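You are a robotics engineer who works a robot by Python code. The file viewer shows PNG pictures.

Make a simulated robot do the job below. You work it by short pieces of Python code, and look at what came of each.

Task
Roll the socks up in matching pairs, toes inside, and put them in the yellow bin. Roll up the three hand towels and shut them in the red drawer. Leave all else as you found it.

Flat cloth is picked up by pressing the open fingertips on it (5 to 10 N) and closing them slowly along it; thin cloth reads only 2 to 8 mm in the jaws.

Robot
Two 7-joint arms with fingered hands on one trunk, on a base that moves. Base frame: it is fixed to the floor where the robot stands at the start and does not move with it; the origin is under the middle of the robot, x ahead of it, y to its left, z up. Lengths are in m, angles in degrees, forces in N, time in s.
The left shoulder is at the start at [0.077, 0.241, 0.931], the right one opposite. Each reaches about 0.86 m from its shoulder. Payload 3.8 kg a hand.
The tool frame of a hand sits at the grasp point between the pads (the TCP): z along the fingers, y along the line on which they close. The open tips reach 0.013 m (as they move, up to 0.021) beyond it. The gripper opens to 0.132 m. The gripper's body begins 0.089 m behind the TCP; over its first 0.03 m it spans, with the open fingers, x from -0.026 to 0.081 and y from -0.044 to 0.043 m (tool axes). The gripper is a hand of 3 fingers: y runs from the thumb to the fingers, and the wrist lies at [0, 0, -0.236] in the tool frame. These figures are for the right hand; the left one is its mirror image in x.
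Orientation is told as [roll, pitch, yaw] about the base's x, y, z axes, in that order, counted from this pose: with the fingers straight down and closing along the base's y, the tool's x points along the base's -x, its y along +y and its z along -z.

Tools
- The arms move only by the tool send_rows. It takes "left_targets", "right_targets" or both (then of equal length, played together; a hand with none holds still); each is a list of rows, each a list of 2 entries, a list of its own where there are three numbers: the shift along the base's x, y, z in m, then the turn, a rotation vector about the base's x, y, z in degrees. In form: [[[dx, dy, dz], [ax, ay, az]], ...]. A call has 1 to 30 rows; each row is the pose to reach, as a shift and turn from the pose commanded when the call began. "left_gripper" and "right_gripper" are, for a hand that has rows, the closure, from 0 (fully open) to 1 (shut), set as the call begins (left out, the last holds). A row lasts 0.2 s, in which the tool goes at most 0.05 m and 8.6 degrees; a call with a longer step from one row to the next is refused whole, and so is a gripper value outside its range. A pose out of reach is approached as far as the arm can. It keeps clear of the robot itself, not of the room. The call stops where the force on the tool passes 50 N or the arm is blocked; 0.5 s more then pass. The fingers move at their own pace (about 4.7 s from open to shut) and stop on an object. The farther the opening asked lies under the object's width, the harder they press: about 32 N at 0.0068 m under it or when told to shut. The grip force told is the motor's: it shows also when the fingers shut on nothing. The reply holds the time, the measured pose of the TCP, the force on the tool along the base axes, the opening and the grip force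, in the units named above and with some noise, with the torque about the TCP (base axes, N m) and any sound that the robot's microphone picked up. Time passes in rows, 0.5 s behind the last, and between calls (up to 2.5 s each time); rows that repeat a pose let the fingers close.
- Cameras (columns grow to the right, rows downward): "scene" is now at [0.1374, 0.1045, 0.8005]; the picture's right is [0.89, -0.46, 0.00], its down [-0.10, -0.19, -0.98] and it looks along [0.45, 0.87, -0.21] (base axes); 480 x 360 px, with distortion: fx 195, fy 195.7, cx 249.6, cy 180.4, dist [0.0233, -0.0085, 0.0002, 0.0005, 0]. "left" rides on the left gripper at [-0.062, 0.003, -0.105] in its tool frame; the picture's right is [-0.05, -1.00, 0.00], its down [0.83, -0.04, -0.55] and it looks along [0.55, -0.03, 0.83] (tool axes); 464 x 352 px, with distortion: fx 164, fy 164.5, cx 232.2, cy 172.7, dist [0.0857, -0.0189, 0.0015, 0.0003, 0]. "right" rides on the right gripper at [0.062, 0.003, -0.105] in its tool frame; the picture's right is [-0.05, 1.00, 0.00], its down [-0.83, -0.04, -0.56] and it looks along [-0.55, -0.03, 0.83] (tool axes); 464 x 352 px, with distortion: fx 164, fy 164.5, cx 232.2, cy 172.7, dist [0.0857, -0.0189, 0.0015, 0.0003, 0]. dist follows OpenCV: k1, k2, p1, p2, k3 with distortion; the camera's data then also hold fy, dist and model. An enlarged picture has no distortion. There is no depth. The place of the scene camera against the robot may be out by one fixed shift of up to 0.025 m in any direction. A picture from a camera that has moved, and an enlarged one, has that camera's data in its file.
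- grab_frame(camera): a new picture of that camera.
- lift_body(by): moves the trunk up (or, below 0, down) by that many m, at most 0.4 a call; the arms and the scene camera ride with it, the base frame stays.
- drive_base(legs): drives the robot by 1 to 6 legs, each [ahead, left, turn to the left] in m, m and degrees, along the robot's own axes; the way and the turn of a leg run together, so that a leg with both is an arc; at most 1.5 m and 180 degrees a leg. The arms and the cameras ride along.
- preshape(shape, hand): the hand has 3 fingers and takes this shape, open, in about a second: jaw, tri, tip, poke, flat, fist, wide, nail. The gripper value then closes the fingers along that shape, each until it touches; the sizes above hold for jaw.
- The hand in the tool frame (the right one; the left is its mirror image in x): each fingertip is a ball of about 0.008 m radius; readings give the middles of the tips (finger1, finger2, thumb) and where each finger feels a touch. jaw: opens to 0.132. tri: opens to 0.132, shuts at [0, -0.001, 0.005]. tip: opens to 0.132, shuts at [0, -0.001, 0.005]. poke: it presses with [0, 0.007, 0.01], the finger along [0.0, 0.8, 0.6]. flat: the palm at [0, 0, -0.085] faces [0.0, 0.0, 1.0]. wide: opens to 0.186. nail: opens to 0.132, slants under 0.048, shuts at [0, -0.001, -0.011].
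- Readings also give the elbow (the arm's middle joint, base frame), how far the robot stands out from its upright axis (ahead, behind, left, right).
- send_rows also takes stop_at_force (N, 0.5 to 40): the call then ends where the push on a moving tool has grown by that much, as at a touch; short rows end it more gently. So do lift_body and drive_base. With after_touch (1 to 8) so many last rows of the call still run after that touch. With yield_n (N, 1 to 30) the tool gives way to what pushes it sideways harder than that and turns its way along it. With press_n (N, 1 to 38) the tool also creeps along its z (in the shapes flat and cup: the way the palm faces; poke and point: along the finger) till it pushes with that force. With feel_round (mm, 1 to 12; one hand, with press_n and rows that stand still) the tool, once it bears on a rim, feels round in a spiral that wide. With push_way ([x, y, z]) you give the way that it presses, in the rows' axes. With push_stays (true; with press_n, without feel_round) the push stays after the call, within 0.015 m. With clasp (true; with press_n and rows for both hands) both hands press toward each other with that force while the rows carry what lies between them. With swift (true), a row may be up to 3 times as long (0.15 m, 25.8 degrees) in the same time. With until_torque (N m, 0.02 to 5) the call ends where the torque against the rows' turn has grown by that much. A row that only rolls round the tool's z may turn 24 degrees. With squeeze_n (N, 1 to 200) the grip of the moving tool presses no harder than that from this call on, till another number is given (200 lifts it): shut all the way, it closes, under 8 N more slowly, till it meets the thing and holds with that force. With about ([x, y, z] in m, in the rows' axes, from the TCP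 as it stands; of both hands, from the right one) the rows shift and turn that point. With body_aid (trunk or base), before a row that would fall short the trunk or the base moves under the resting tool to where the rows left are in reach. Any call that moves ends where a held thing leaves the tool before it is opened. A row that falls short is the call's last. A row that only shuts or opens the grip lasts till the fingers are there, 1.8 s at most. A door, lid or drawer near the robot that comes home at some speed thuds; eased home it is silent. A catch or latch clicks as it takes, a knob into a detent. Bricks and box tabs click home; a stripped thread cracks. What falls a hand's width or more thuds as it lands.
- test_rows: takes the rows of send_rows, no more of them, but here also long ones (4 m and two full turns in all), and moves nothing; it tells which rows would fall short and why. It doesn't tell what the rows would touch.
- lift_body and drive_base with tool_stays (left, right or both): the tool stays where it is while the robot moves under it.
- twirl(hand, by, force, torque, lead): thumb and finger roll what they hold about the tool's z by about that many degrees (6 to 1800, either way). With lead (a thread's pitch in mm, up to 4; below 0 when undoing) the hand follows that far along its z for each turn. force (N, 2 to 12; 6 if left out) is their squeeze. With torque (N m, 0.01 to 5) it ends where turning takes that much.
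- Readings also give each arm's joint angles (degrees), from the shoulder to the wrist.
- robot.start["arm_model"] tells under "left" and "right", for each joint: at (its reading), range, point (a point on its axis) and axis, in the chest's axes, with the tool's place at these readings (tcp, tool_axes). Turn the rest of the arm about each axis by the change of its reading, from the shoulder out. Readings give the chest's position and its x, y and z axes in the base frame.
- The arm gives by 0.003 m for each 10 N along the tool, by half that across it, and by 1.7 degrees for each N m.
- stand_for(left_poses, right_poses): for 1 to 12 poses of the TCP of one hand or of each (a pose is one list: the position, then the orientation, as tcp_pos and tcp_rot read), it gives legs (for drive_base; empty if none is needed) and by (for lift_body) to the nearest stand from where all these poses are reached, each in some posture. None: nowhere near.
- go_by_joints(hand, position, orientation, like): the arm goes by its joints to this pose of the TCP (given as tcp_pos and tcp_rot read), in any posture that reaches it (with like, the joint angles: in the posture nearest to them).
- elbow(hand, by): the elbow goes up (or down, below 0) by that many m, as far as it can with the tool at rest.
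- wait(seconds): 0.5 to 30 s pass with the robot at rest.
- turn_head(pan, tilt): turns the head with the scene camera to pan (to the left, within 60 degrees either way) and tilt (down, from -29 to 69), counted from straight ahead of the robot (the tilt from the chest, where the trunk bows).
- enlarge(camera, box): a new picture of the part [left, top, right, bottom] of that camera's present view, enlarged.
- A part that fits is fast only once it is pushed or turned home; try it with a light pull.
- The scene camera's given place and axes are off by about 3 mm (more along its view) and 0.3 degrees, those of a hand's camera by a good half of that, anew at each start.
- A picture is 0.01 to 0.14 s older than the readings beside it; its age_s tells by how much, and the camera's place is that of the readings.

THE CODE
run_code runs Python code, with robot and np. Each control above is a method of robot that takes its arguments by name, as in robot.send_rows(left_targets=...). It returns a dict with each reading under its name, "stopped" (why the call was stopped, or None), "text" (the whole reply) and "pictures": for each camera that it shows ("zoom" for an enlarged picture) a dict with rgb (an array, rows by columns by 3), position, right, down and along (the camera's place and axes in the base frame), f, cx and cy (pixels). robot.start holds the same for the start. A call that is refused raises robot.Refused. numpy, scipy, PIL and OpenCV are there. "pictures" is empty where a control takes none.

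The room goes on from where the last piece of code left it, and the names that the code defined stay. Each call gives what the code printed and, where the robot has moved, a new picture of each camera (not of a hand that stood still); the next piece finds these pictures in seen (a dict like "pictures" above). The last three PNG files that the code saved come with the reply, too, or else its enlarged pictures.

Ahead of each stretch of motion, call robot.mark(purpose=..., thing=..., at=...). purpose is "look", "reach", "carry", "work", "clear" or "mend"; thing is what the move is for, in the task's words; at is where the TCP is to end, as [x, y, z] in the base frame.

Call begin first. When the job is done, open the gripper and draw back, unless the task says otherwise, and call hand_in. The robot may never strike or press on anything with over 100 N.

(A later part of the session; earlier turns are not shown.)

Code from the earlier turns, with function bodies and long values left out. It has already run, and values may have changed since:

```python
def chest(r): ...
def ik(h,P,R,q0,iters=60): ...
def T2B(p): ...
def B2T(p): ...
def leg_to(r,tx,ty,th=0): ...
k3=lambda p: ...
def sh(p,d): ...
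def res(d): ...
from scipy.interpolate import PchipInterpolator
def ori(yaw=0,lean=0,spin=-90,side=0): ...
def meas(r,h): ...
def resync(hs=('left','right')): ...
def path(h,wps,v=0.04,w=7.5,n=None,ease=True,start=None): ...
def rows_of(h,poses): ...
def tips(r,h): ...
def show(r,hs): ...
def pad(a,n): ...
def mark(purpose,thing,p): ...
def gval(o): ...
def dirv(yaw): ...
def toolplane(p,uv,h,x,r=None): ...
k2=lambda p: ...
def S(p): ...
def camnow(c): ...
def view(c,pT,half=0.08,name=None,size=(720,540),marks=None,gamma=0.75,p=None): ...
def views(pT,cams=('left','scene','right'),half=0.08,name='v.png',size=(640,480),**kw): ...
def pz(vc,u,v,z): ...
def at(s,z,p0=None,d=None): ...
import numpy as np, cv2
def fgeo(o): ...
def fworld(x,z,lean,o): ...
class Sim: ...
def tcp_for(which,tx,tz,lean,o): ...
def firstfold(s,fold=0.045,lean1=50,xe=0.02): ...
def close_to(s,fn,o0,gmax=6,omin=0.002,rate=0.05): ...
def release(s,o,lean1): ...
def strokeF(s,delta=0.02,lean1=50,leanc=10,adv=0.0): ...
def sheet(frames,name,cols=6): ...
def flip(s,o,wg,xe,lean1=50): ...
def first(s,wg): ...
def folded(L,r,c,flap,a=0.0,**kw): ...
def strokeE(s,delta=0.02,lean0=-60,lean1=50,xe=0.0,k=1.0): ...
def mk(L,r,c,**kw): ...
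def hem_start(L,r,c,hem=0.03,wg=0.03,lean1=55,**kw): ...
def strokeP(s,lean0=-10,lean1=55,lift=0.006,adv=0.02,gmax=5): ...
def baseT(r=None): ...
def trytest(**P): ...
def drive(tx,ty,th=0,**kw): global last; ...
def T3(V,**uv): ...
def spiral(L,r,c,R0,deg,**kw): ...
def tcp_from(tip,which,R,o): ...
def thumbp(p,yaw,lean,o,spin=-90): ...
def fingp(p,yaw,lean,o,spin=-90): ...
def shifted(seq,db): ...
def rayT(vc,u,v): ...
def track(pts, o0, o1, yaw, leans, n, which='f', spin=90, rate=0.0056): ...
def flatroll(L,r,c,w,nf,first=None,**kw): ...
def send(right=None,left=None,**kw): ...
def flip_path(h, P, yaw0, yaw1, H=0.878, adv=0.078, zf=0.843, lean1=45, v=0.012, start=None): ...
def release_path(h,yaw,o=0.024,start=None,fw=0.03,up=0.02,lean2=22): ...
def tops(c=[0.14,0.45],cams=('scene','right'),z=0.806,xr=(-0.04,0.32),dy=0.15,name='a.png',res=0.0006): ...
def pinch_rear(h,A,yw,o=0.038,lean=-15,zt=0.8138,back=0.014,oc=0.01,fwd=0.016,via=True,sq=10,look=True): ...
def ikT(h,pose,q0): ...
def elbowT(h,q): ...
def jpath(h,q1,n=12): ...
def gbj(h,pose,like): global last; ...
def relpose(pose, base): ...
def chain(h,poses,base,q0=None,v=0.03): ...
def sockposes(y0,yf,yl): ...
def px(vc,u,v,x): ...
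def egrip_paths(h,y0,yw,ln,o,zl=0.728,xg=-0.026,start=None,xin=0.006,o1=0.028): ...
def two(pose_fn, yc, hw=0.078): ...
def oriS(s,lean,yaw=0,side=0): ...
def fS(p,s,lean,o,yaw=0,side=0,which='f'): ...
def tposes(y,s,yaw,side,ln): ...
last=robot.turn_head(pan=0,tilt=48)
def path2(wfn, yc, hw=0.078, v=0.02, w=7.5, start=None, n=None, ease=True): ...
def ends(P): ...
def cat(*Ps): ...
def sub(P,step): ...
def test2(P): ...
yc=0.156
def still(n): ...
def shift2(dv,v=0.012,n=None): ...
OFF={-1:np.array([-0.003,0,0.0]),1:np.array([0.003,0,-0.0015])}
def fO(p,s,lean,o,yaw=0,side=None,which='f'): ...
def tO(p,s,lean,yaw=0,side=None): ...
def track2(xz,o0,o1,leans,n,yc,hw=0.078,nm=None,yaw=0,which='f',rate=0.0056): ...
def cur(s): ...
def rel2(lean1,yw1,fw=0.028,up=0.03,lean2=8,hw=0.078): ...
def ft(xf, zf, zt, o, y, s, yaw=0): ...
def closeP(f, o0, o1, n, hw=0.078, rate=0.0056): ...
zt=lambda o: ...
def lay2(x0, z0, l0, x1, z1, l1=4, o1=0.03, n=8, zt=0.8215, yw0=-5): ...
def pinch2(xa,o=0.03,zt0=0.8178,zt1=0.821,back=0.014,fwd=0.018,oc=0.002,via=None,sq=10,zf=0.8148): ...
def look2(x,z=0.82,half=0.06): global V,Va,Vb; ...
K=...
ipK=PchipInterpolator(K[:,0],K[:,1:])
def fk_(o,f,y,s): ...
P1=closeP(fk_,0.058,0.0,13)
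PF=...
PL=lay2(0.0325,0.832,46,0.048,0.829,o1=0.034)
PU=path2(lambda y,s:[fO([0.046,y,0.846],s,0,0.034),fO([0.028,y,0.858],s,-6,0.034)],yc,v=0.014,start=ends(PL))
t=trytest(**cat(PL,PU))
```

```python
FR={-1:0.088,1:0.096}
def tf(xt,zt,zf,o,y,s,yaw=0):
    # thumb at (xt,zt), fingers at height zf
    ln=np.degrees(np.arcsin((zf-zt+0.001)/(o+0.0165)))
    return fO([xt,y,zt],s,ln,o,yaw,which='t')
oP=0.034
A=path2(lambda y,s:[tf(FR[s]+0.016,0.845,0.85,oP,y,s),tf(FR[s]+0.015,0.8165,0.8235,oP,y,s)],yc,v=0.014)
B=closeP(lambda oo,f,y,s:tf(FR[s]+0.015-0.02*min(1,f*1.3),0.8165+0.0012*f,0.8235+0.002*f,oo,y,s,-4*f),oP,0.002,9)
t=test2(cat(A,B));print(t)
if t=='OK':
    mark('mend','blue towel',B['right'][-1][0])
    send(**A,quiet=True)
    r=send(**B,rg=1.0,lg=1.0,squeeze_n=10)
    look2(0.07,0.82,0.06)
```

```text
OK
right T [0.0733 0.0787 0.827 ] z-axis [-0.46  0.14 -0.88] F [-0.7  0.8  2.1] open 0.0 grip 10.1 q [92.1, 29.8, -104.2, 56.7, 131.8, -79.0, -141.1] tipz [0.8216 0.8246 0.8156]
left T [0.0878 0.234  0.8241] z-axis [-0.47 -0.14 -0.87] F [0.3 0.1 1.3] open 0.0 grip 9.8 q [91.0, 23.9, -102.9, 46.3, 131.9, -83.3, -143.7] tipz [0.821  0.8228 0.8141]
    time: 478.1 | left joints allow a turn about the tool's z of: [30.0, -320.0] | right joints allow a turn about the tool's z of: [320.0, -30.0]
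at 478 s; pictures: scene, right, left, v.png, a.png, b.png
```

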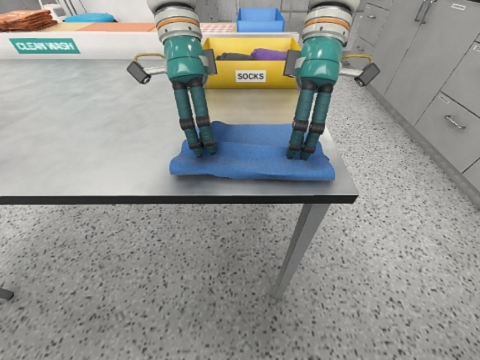

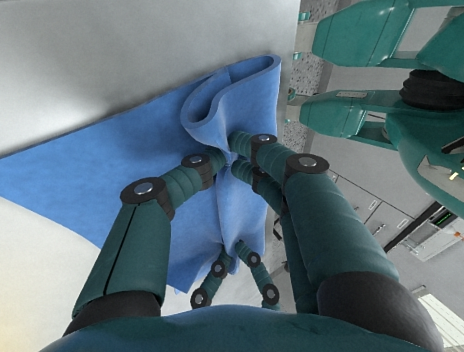

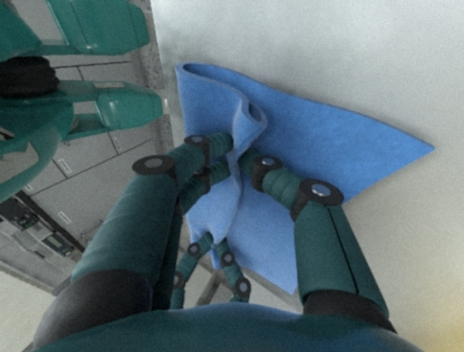

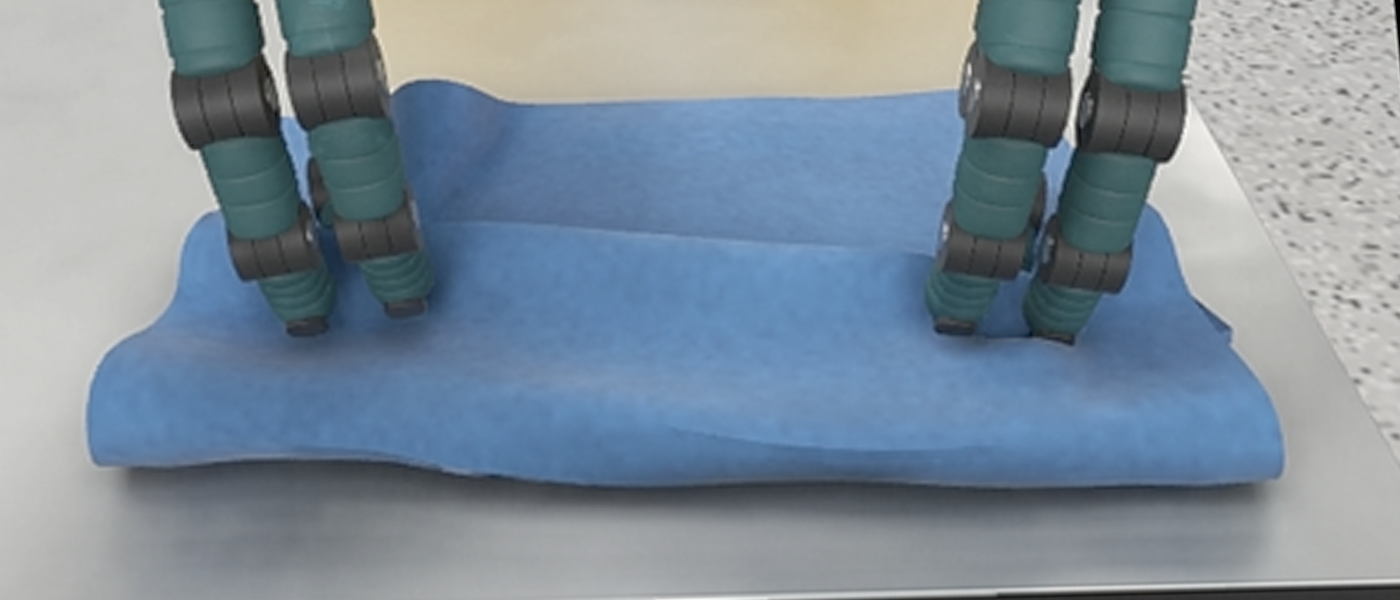

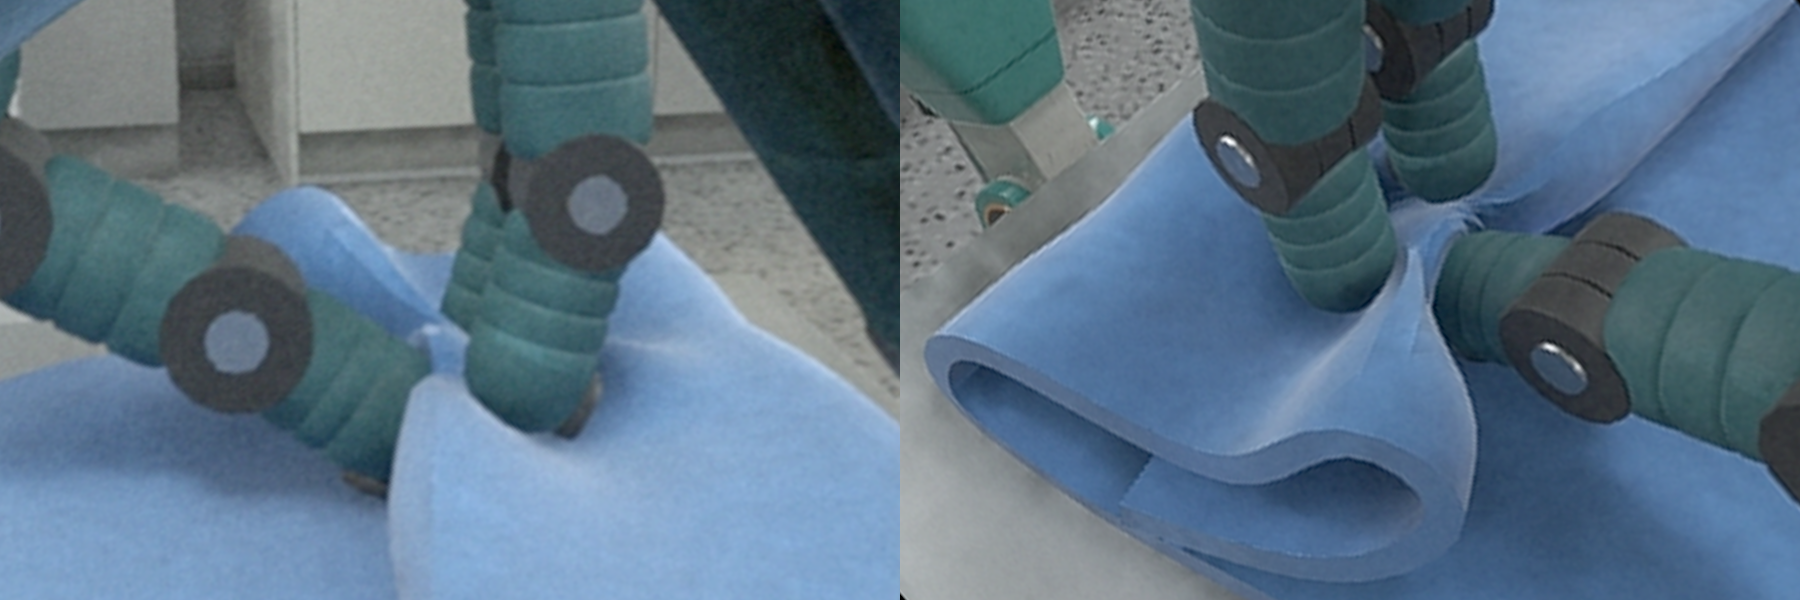

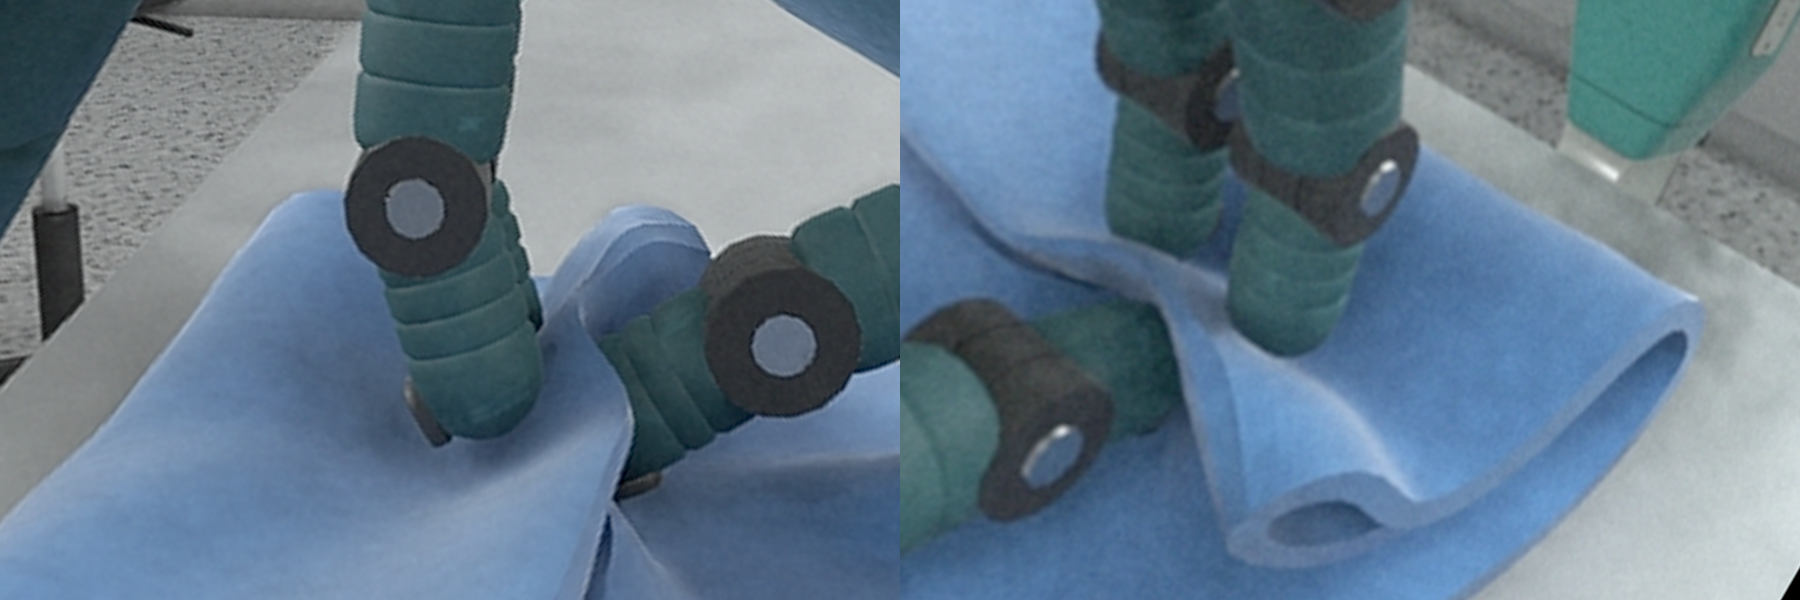

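```python
print(cur(-1),cur(1),last['right_gripper_opening'] if 'right_gripper_opening' in last else [k for k in last.keys()])
look2(0.07,0.82,0.07)
```

```text
[0.07652246 0.07803382 0.82571813] [0.08452246 0.23396618 0.82571813] ['stopped', 'text', 'time', 'left_tcp_pos', 'left_tcp_rot', 'left_ft_force', 'left_torque', 'left_opening', 'left_grip_force', 'left_shape', 'left_fingertips', 'left_joint angles', 'left_elbow', 'right_tcp_pos', 'right_tcp_rot', 'right_ft_force', 'right_torque', 'right_opening', 'right_grip_force', 'right_shape', 'right_fingertips', 'right_joint angles', 'right_elbow', "left joints allow a turn about the tool's z of", "right joints allow a turn about the tool's z of", 'trunk travel left (down, up)', 'robot x, y, heading', 'stands out', 'chest position', 'chest axes', 'head pan, tilt', 'pictures']
at 478 s; pictures: v.png, a.png, b.png
```

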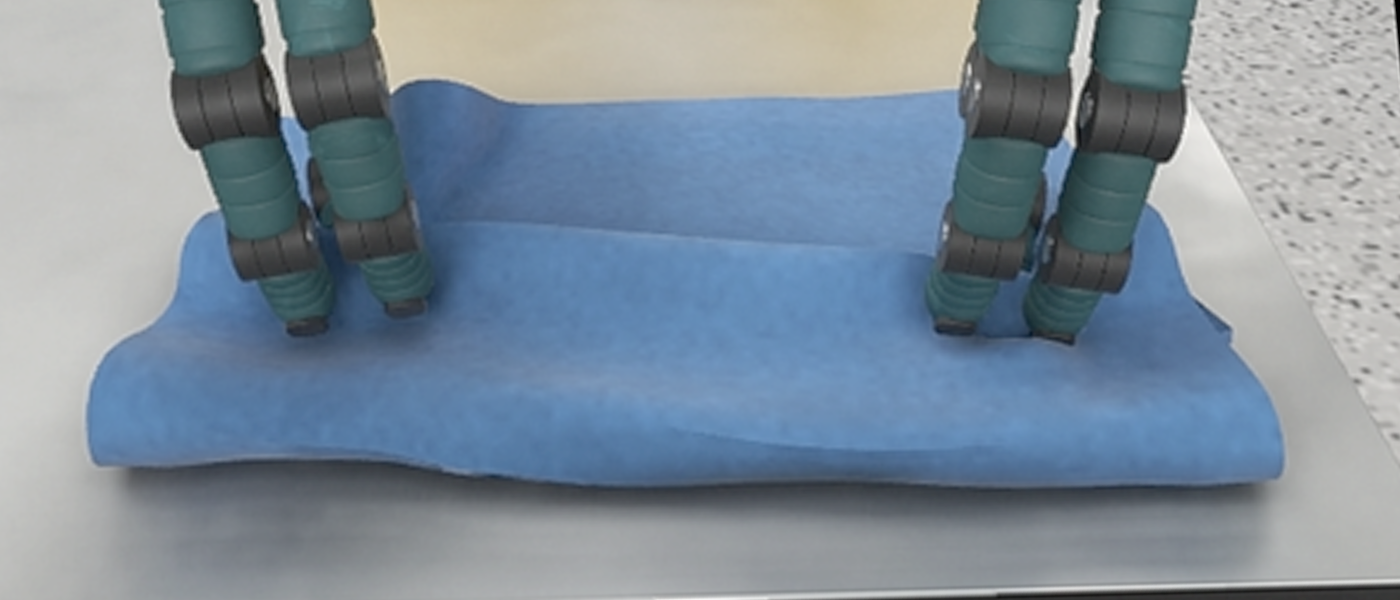

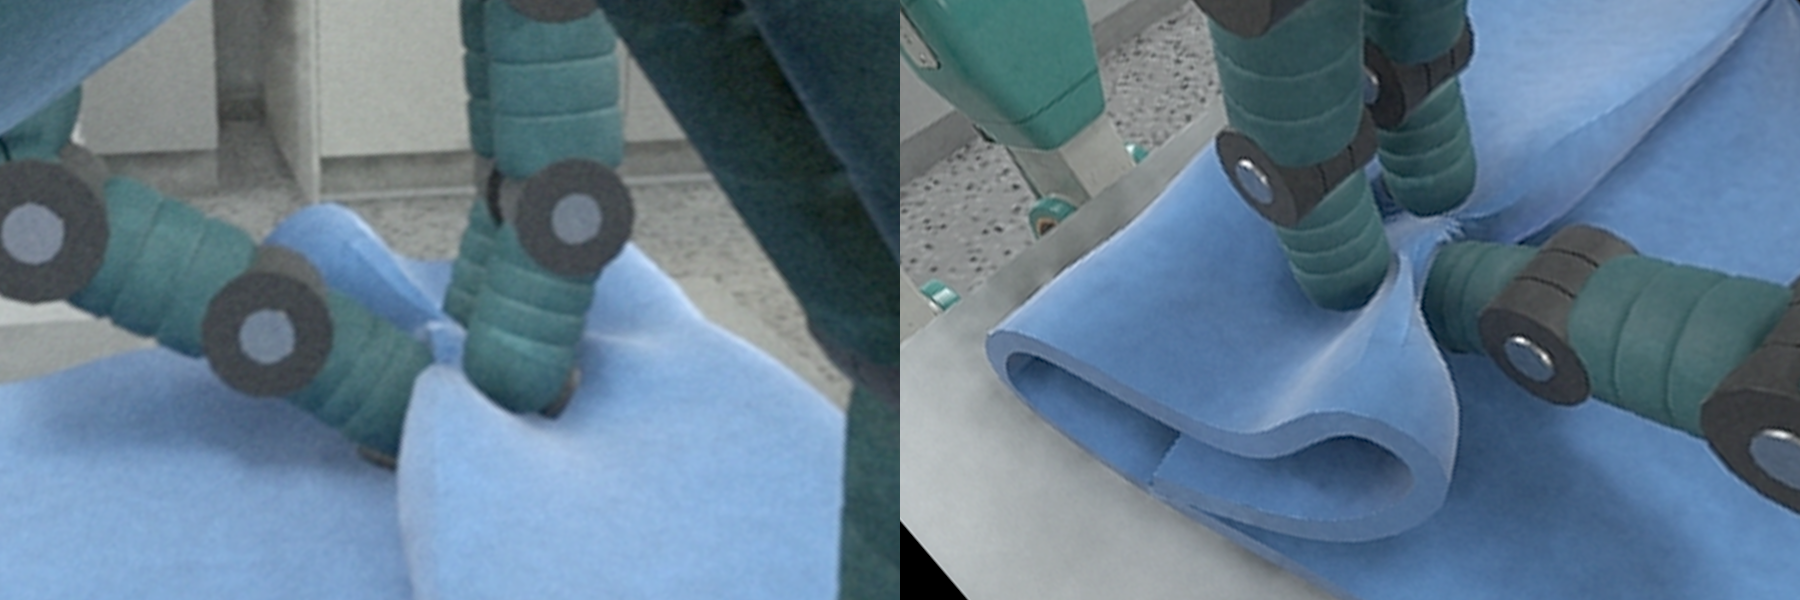

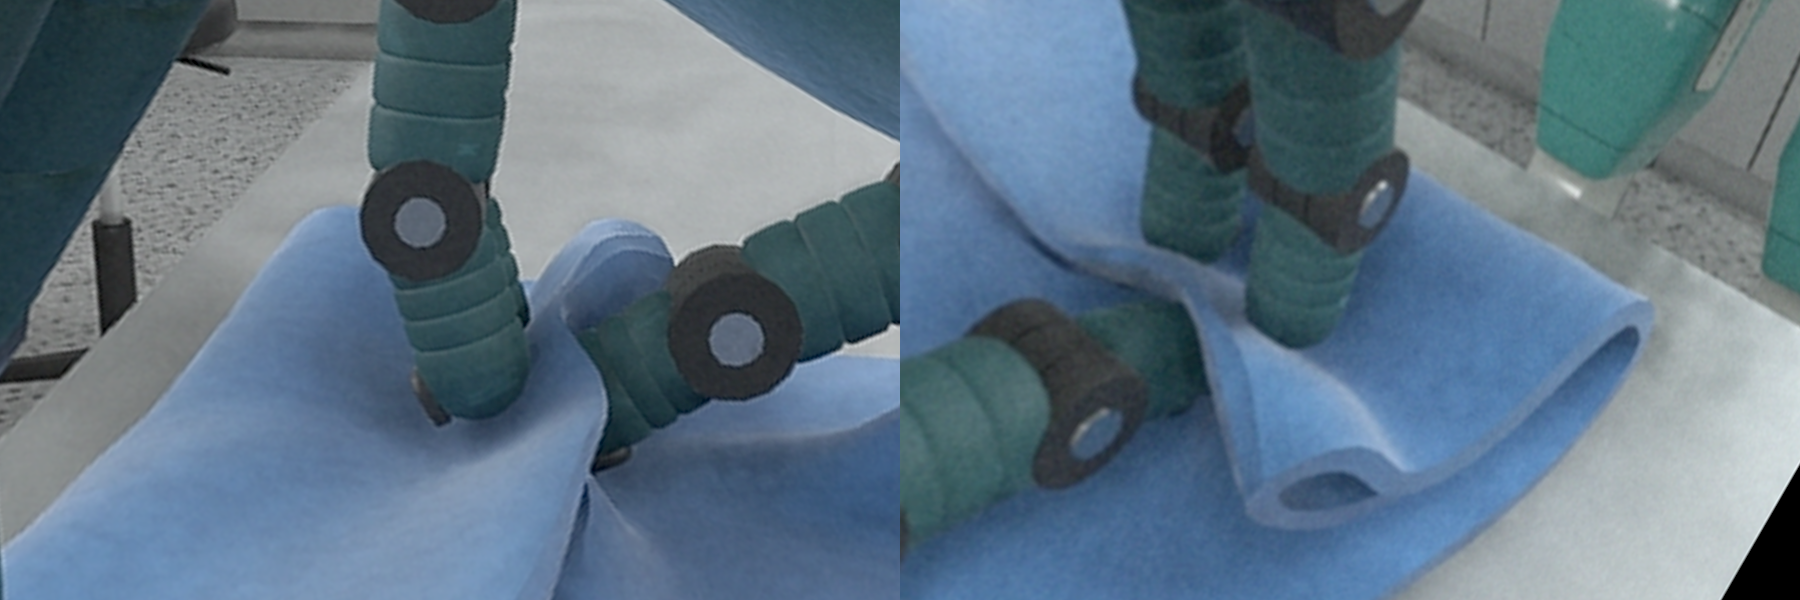

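```python
mark('work','blue hand towel',[0.045,yc-0.078,0.85])
P=path2(lambda y,s:[tO([0.072,y,0.841],s,26),tO([0.048,y,0.851],s,24)],yc,v=0.009)
print(test2(P))
r=send(**P)
look2(0.05,0.83,0.07)
```

```text
OK
right T [0.0452 0.0789 0.8515] z-axis [-0.4   0.11 -0.91] F [-0.9  1.1  0.3] open 0.0 grip 10.2 q [97.3, 36.7, -106.0, 74.9, 128.7, -71.5, -135.4] tipz [0.8452 0.8495 0.8419]
left T [0.052  0.2339 0.849 ] z-axis [-0.41 -0.11 -0.91] F [ 0.5  0.  -0.3] open 0.0 grip 10.3 q [96.8, 33.4, -105.1, 70.5, 129.0, -73.2, -135.7] tipz [0.8451 0.8462 0.8396]
    time: 479.9 | left joints allow a turn about the tool's z of: [40.0, -320.0] | right joints allow a turn about the tool's z of: [320.0, -40.0]
at 480 s; pictures: scene, right, left, v.png, a.png, b.png
```

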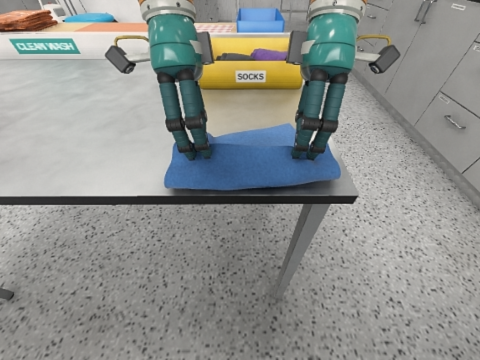

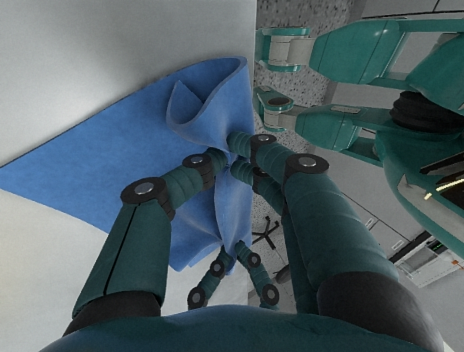

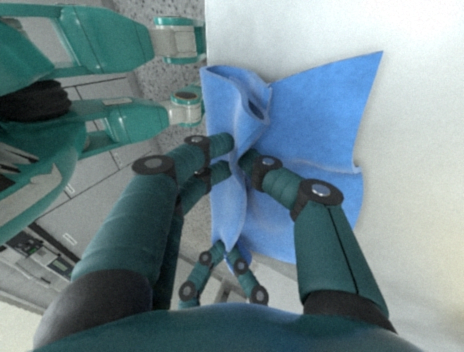

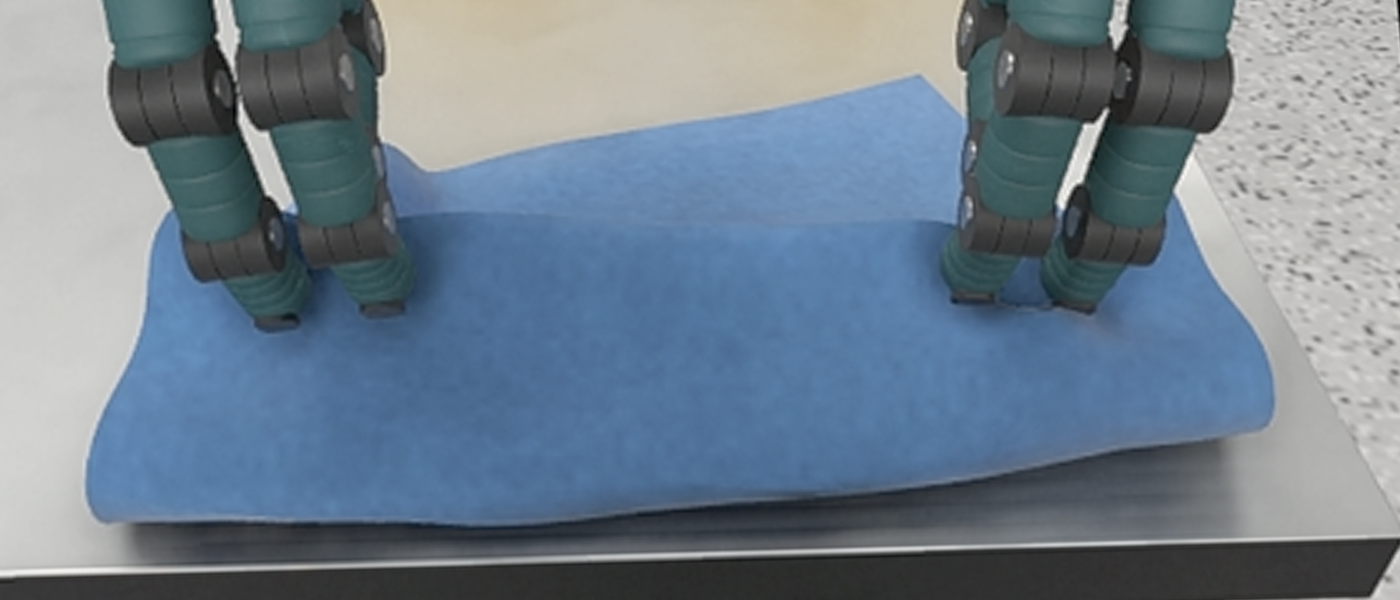

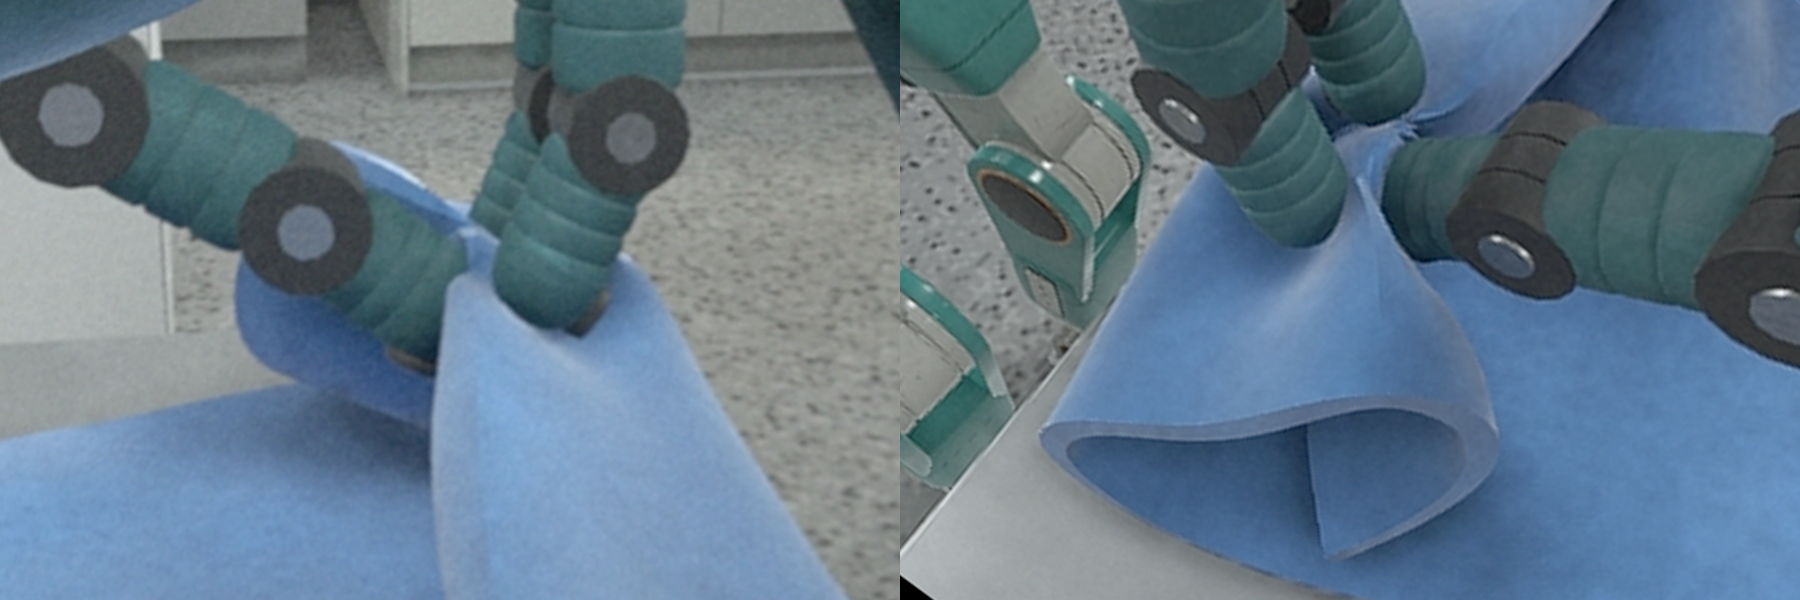

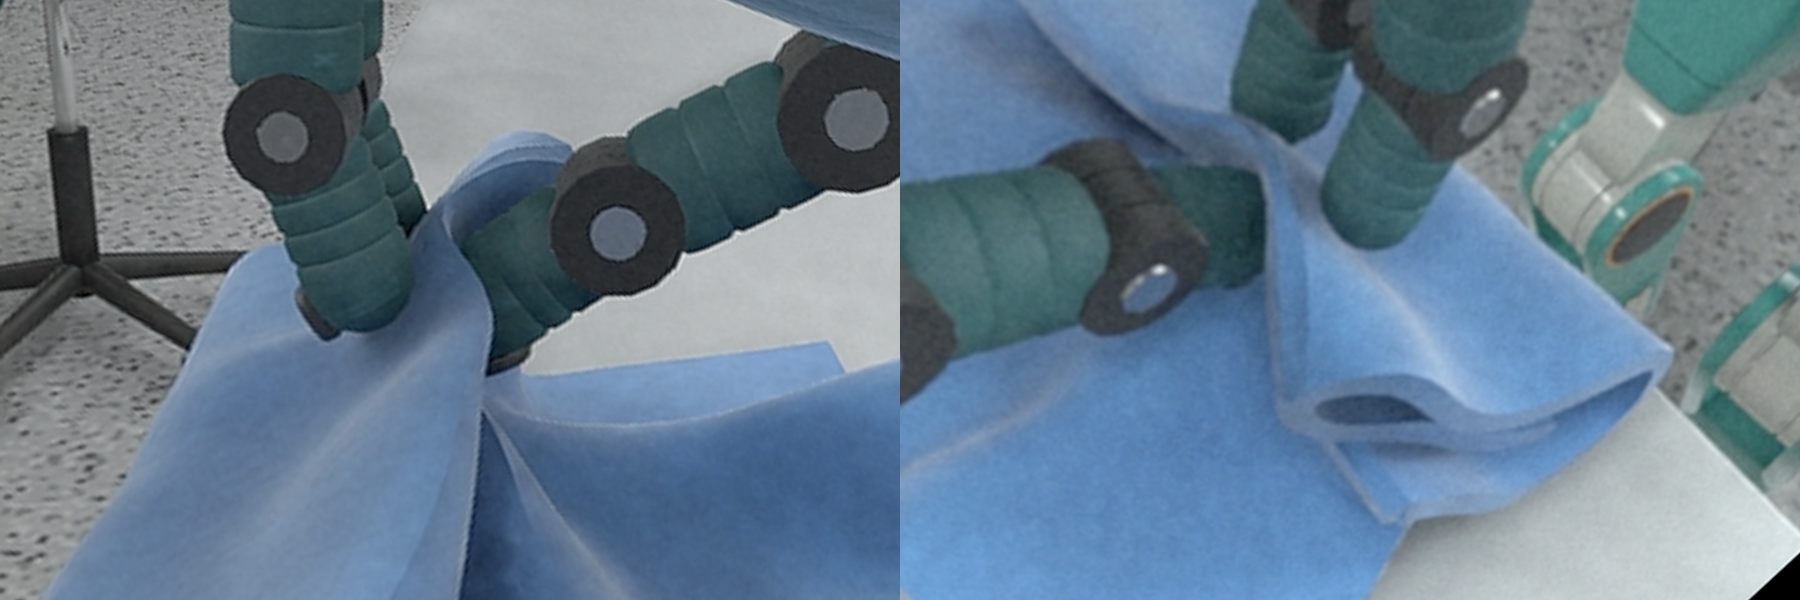

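```python
print(tips(last,'left'),tips(last,'right'))
Va=views([0.058,0.234,0.835],('right','left'),half=0.035,name='a.png',size=(950,800))
tops([0.1,0.156],cams=('scene','left','right'),z=0.806,xr=(-0.04,0.22),dy=0.16,name='b.png',res=0.0005)
```

```text
[[0.04158492 0.24493385 0.84509742]
 [0.0427479  0.22045629 0.84624471]
 [0.05991933 0.2333226  0.8395559 ]] [[0.03806311 0.06807275 0.84518958]
 [0.03776729 0.09130503 0.84946435]
 [0.05468912 0.07946462 0.84186525]]
at 480 s; pictures: a.png, b.png
```

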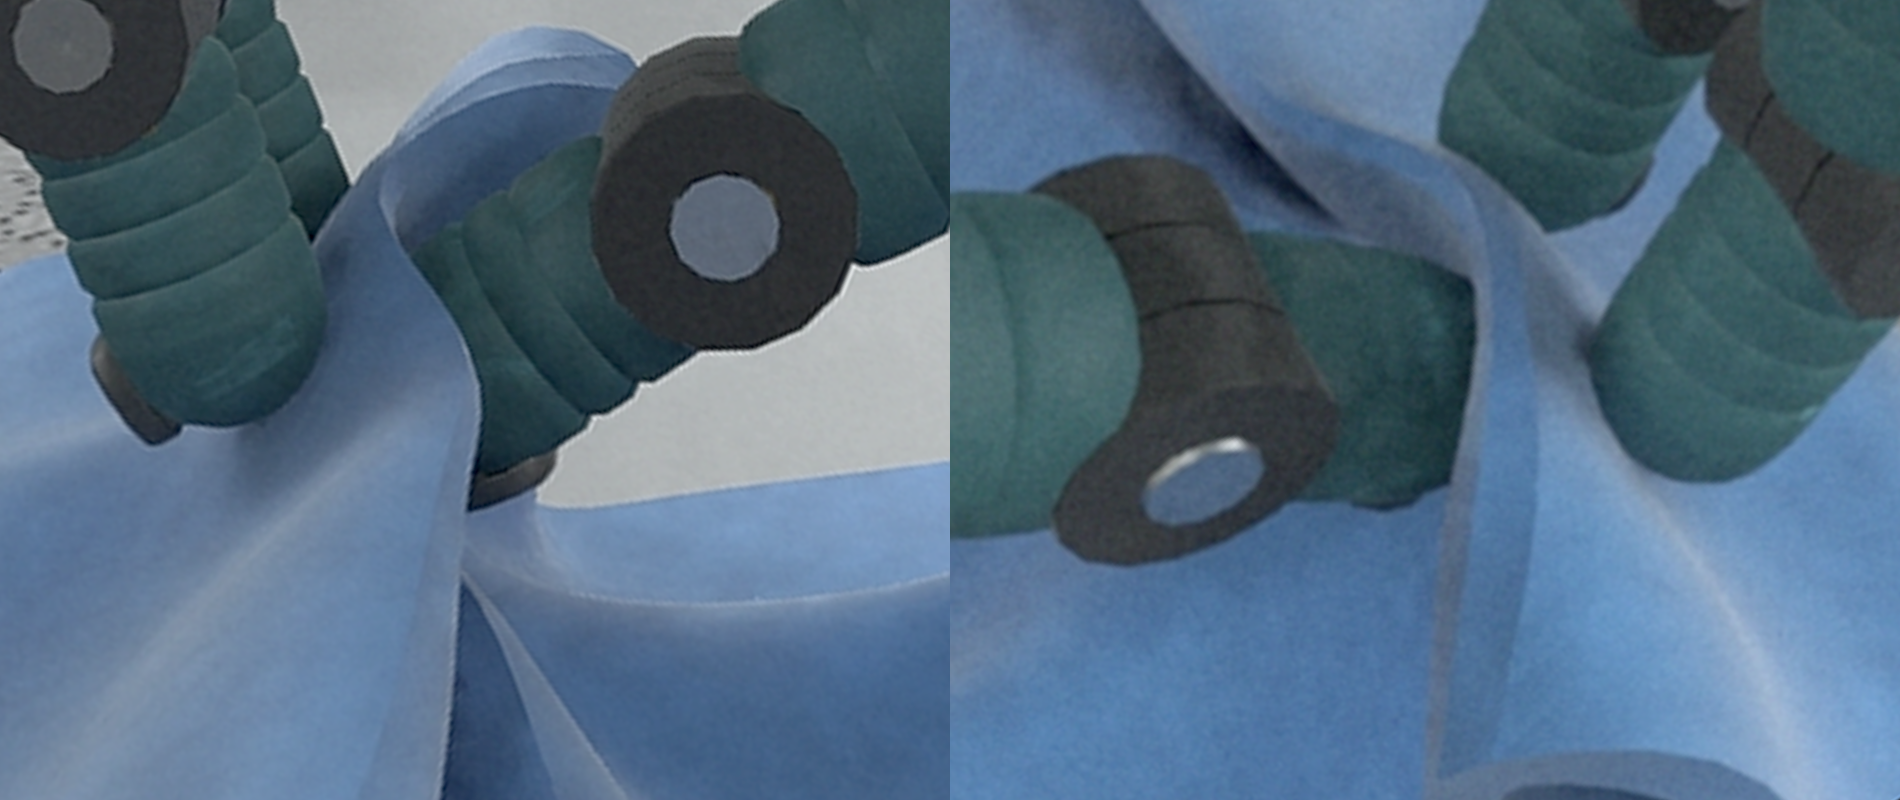

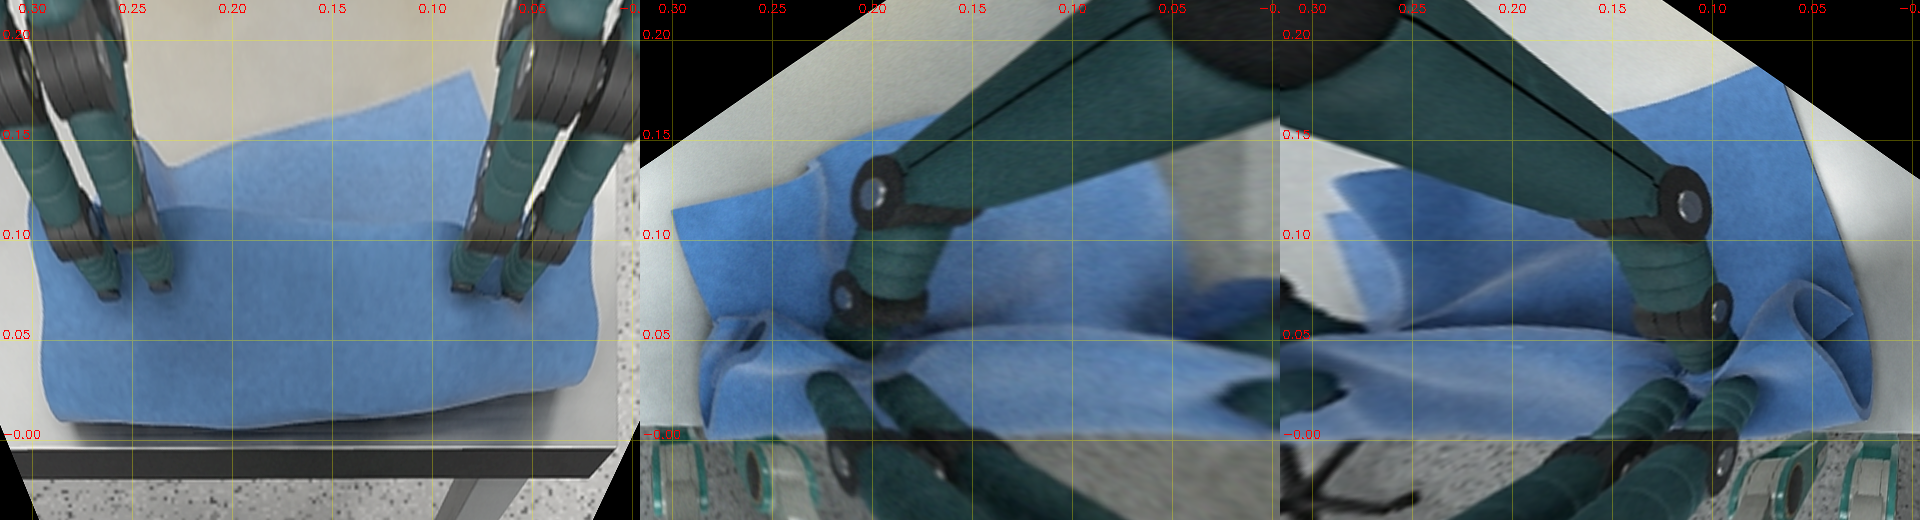

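```python
mark('mend','blue hand towel',[0.093,yc+0.078,0.833])
PL=path('left',[tO([0.074,0.234,0.842],1,27),tO([0.091,0.234,0.833],1,30)],v=0.011)
PR=path('right',[tO([0.062,0.078,0.852],-1,26)],n=len(PL))
print(trytest(right=PR,left=PL))
r=send(right=PR,left=PL)
look2(0.08,0.83,0.06)
tops([0.1,0.156],cams=('scene','left','right'),z=0.806,xr=(-0.04,0.22),dy=0.16,name='v.png',res=0.0005)
```

```text
OK
right T [0.0595 0.0793 0.8532] z-axis [-0.43  0.11 -0.9 ] F [-0.5  2.5  0.2] open 0.0 grip 10.3 q [96.0, 34.1, -104.7, 67.6, 130.1, -76.1, -138.7] tipz [0.8471 0.8514 0.8433]
left T [0.0943 0.2342 0.8305] z-axis [-0.5  -0.1  -0.86] F [-0.  -1.4  0.7] open 0.0 grip 10.1 q [90.4, 19.0, -102.3, 36.3, 131.2, -90.0, -149.9] tipz [0.8278 0.8298 0.8203]
    time: 481.7 | left joints allow a turn about the tool's z of: [20.0, -330.0] | right joints allow a turn about the tool's z of: [320.0, -40.0]
at 482 s; pictures: scene, right, left, a.png, b.png, v.png
```

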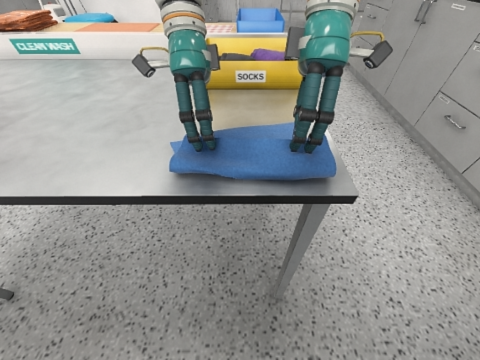

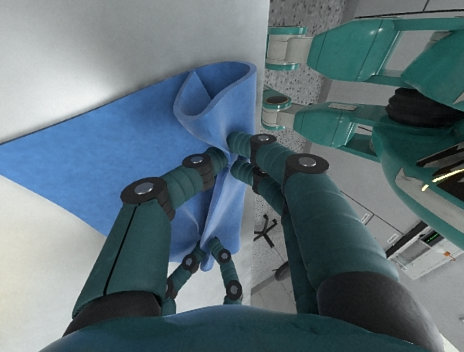

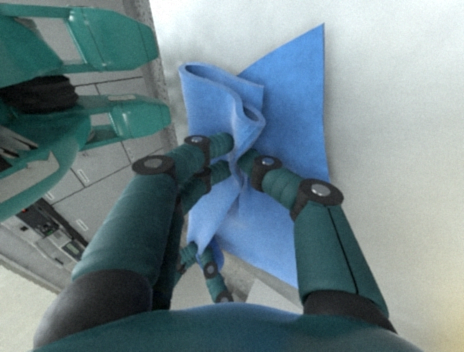

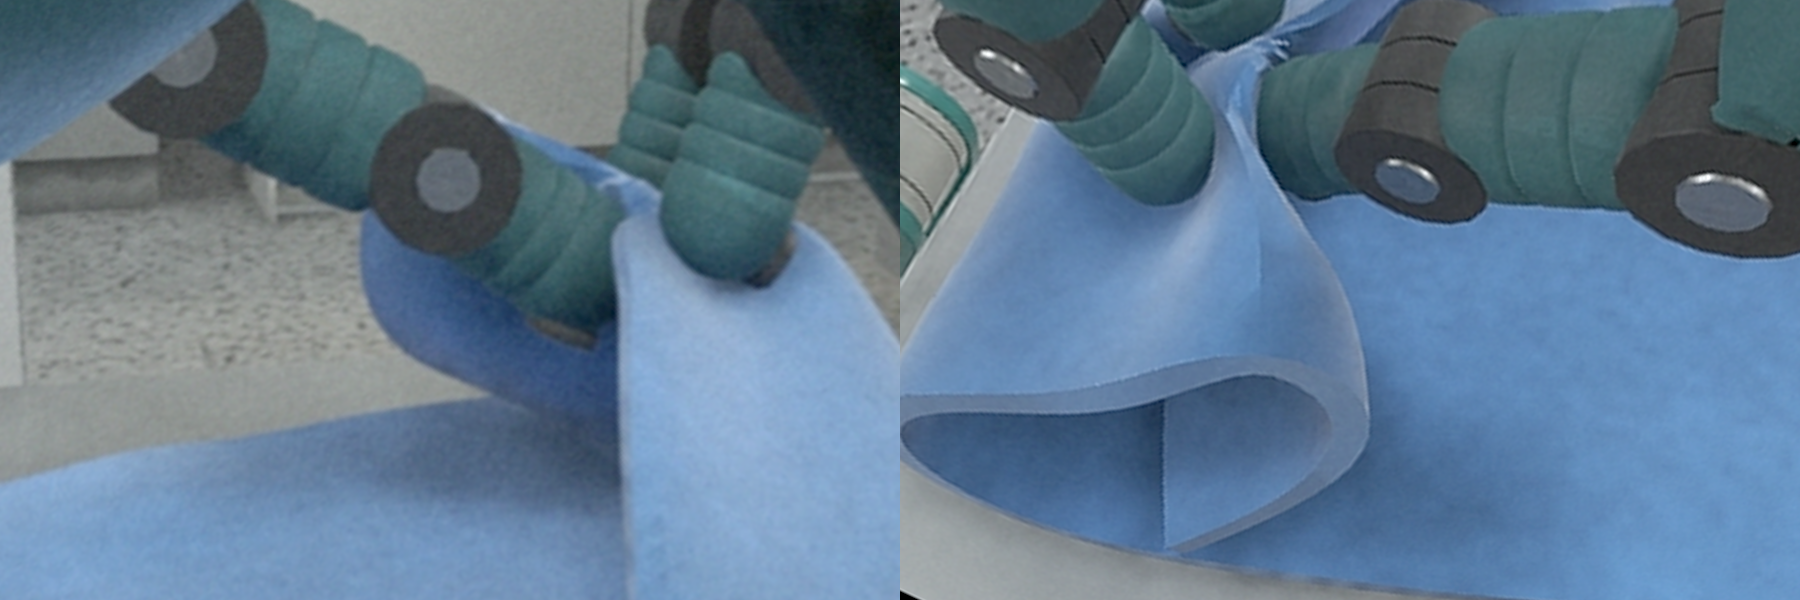

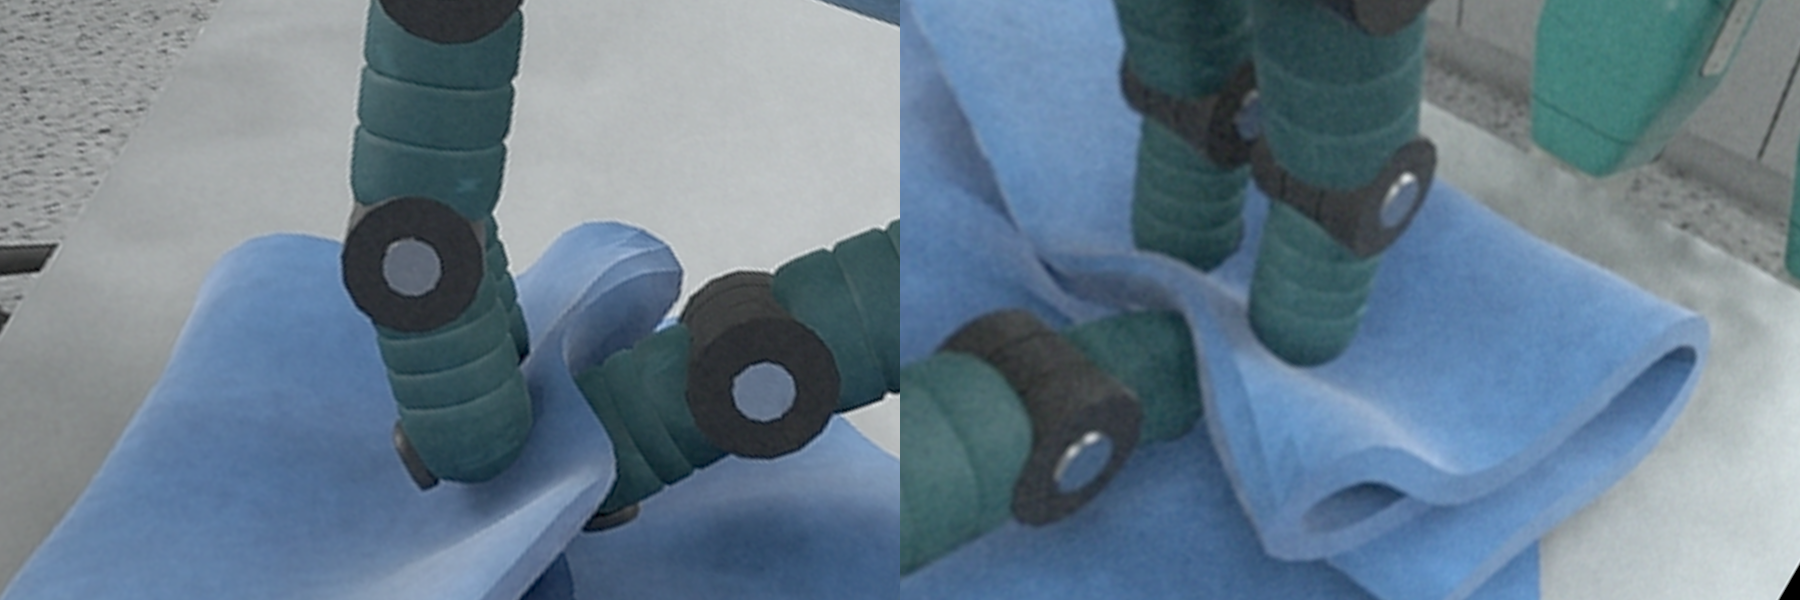

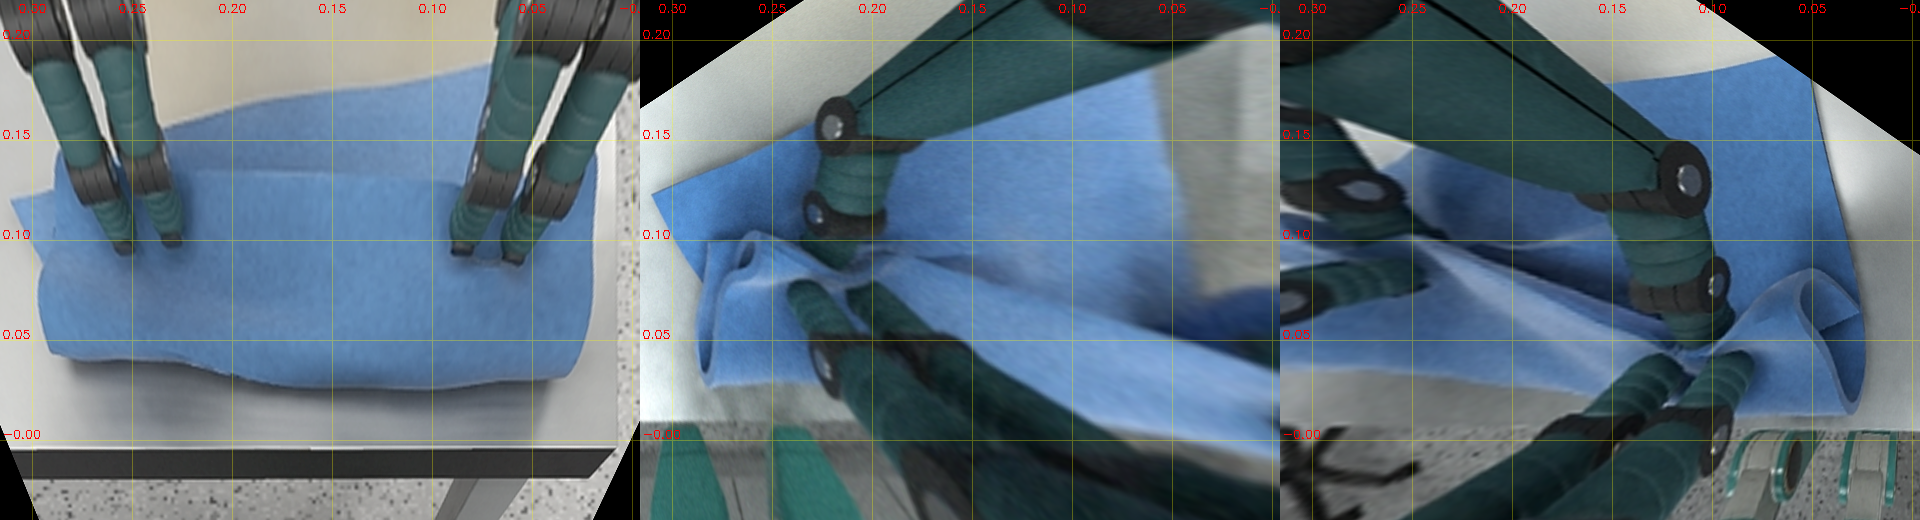

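```python
mark('mend','blue hand towel',[0.06,yc+0.078,0.857])
PL=path('left',[tO([0.074,0.234,0.848],1,34),tO([0.058,0.234,0.858],1,41)],v=0.012)
print(trytest(left=PL))
r=send(left=PL)
th=tips(r,'left')[2];print(th, th-OFF[1])
Vb=views([0.065,yc+0.085,0.84],('right','left'),half=0.06,name='b.png',size=(900,600))
```

```text
OK
left T [0.0625 0.2342 0.8561] z-axis [-0.66 -0.1  -0.75] F [ 0.1  0.2 -0.2] open 0.0 grip 9.4 q [90.1, 16.8, -103.1, 31.5, 137.4, -101.3, -150.6] tipz [0.8555 0.8572 0.8447]
    time: 483.9 | left joints allow a turn about the tool's z of: [20.0, -330.0]
[0.06729164 0.23366097 0.84474241] [0.06429164 0.23366097 0.84624241]
at 484 s; pictures: scene, left, b.png
```

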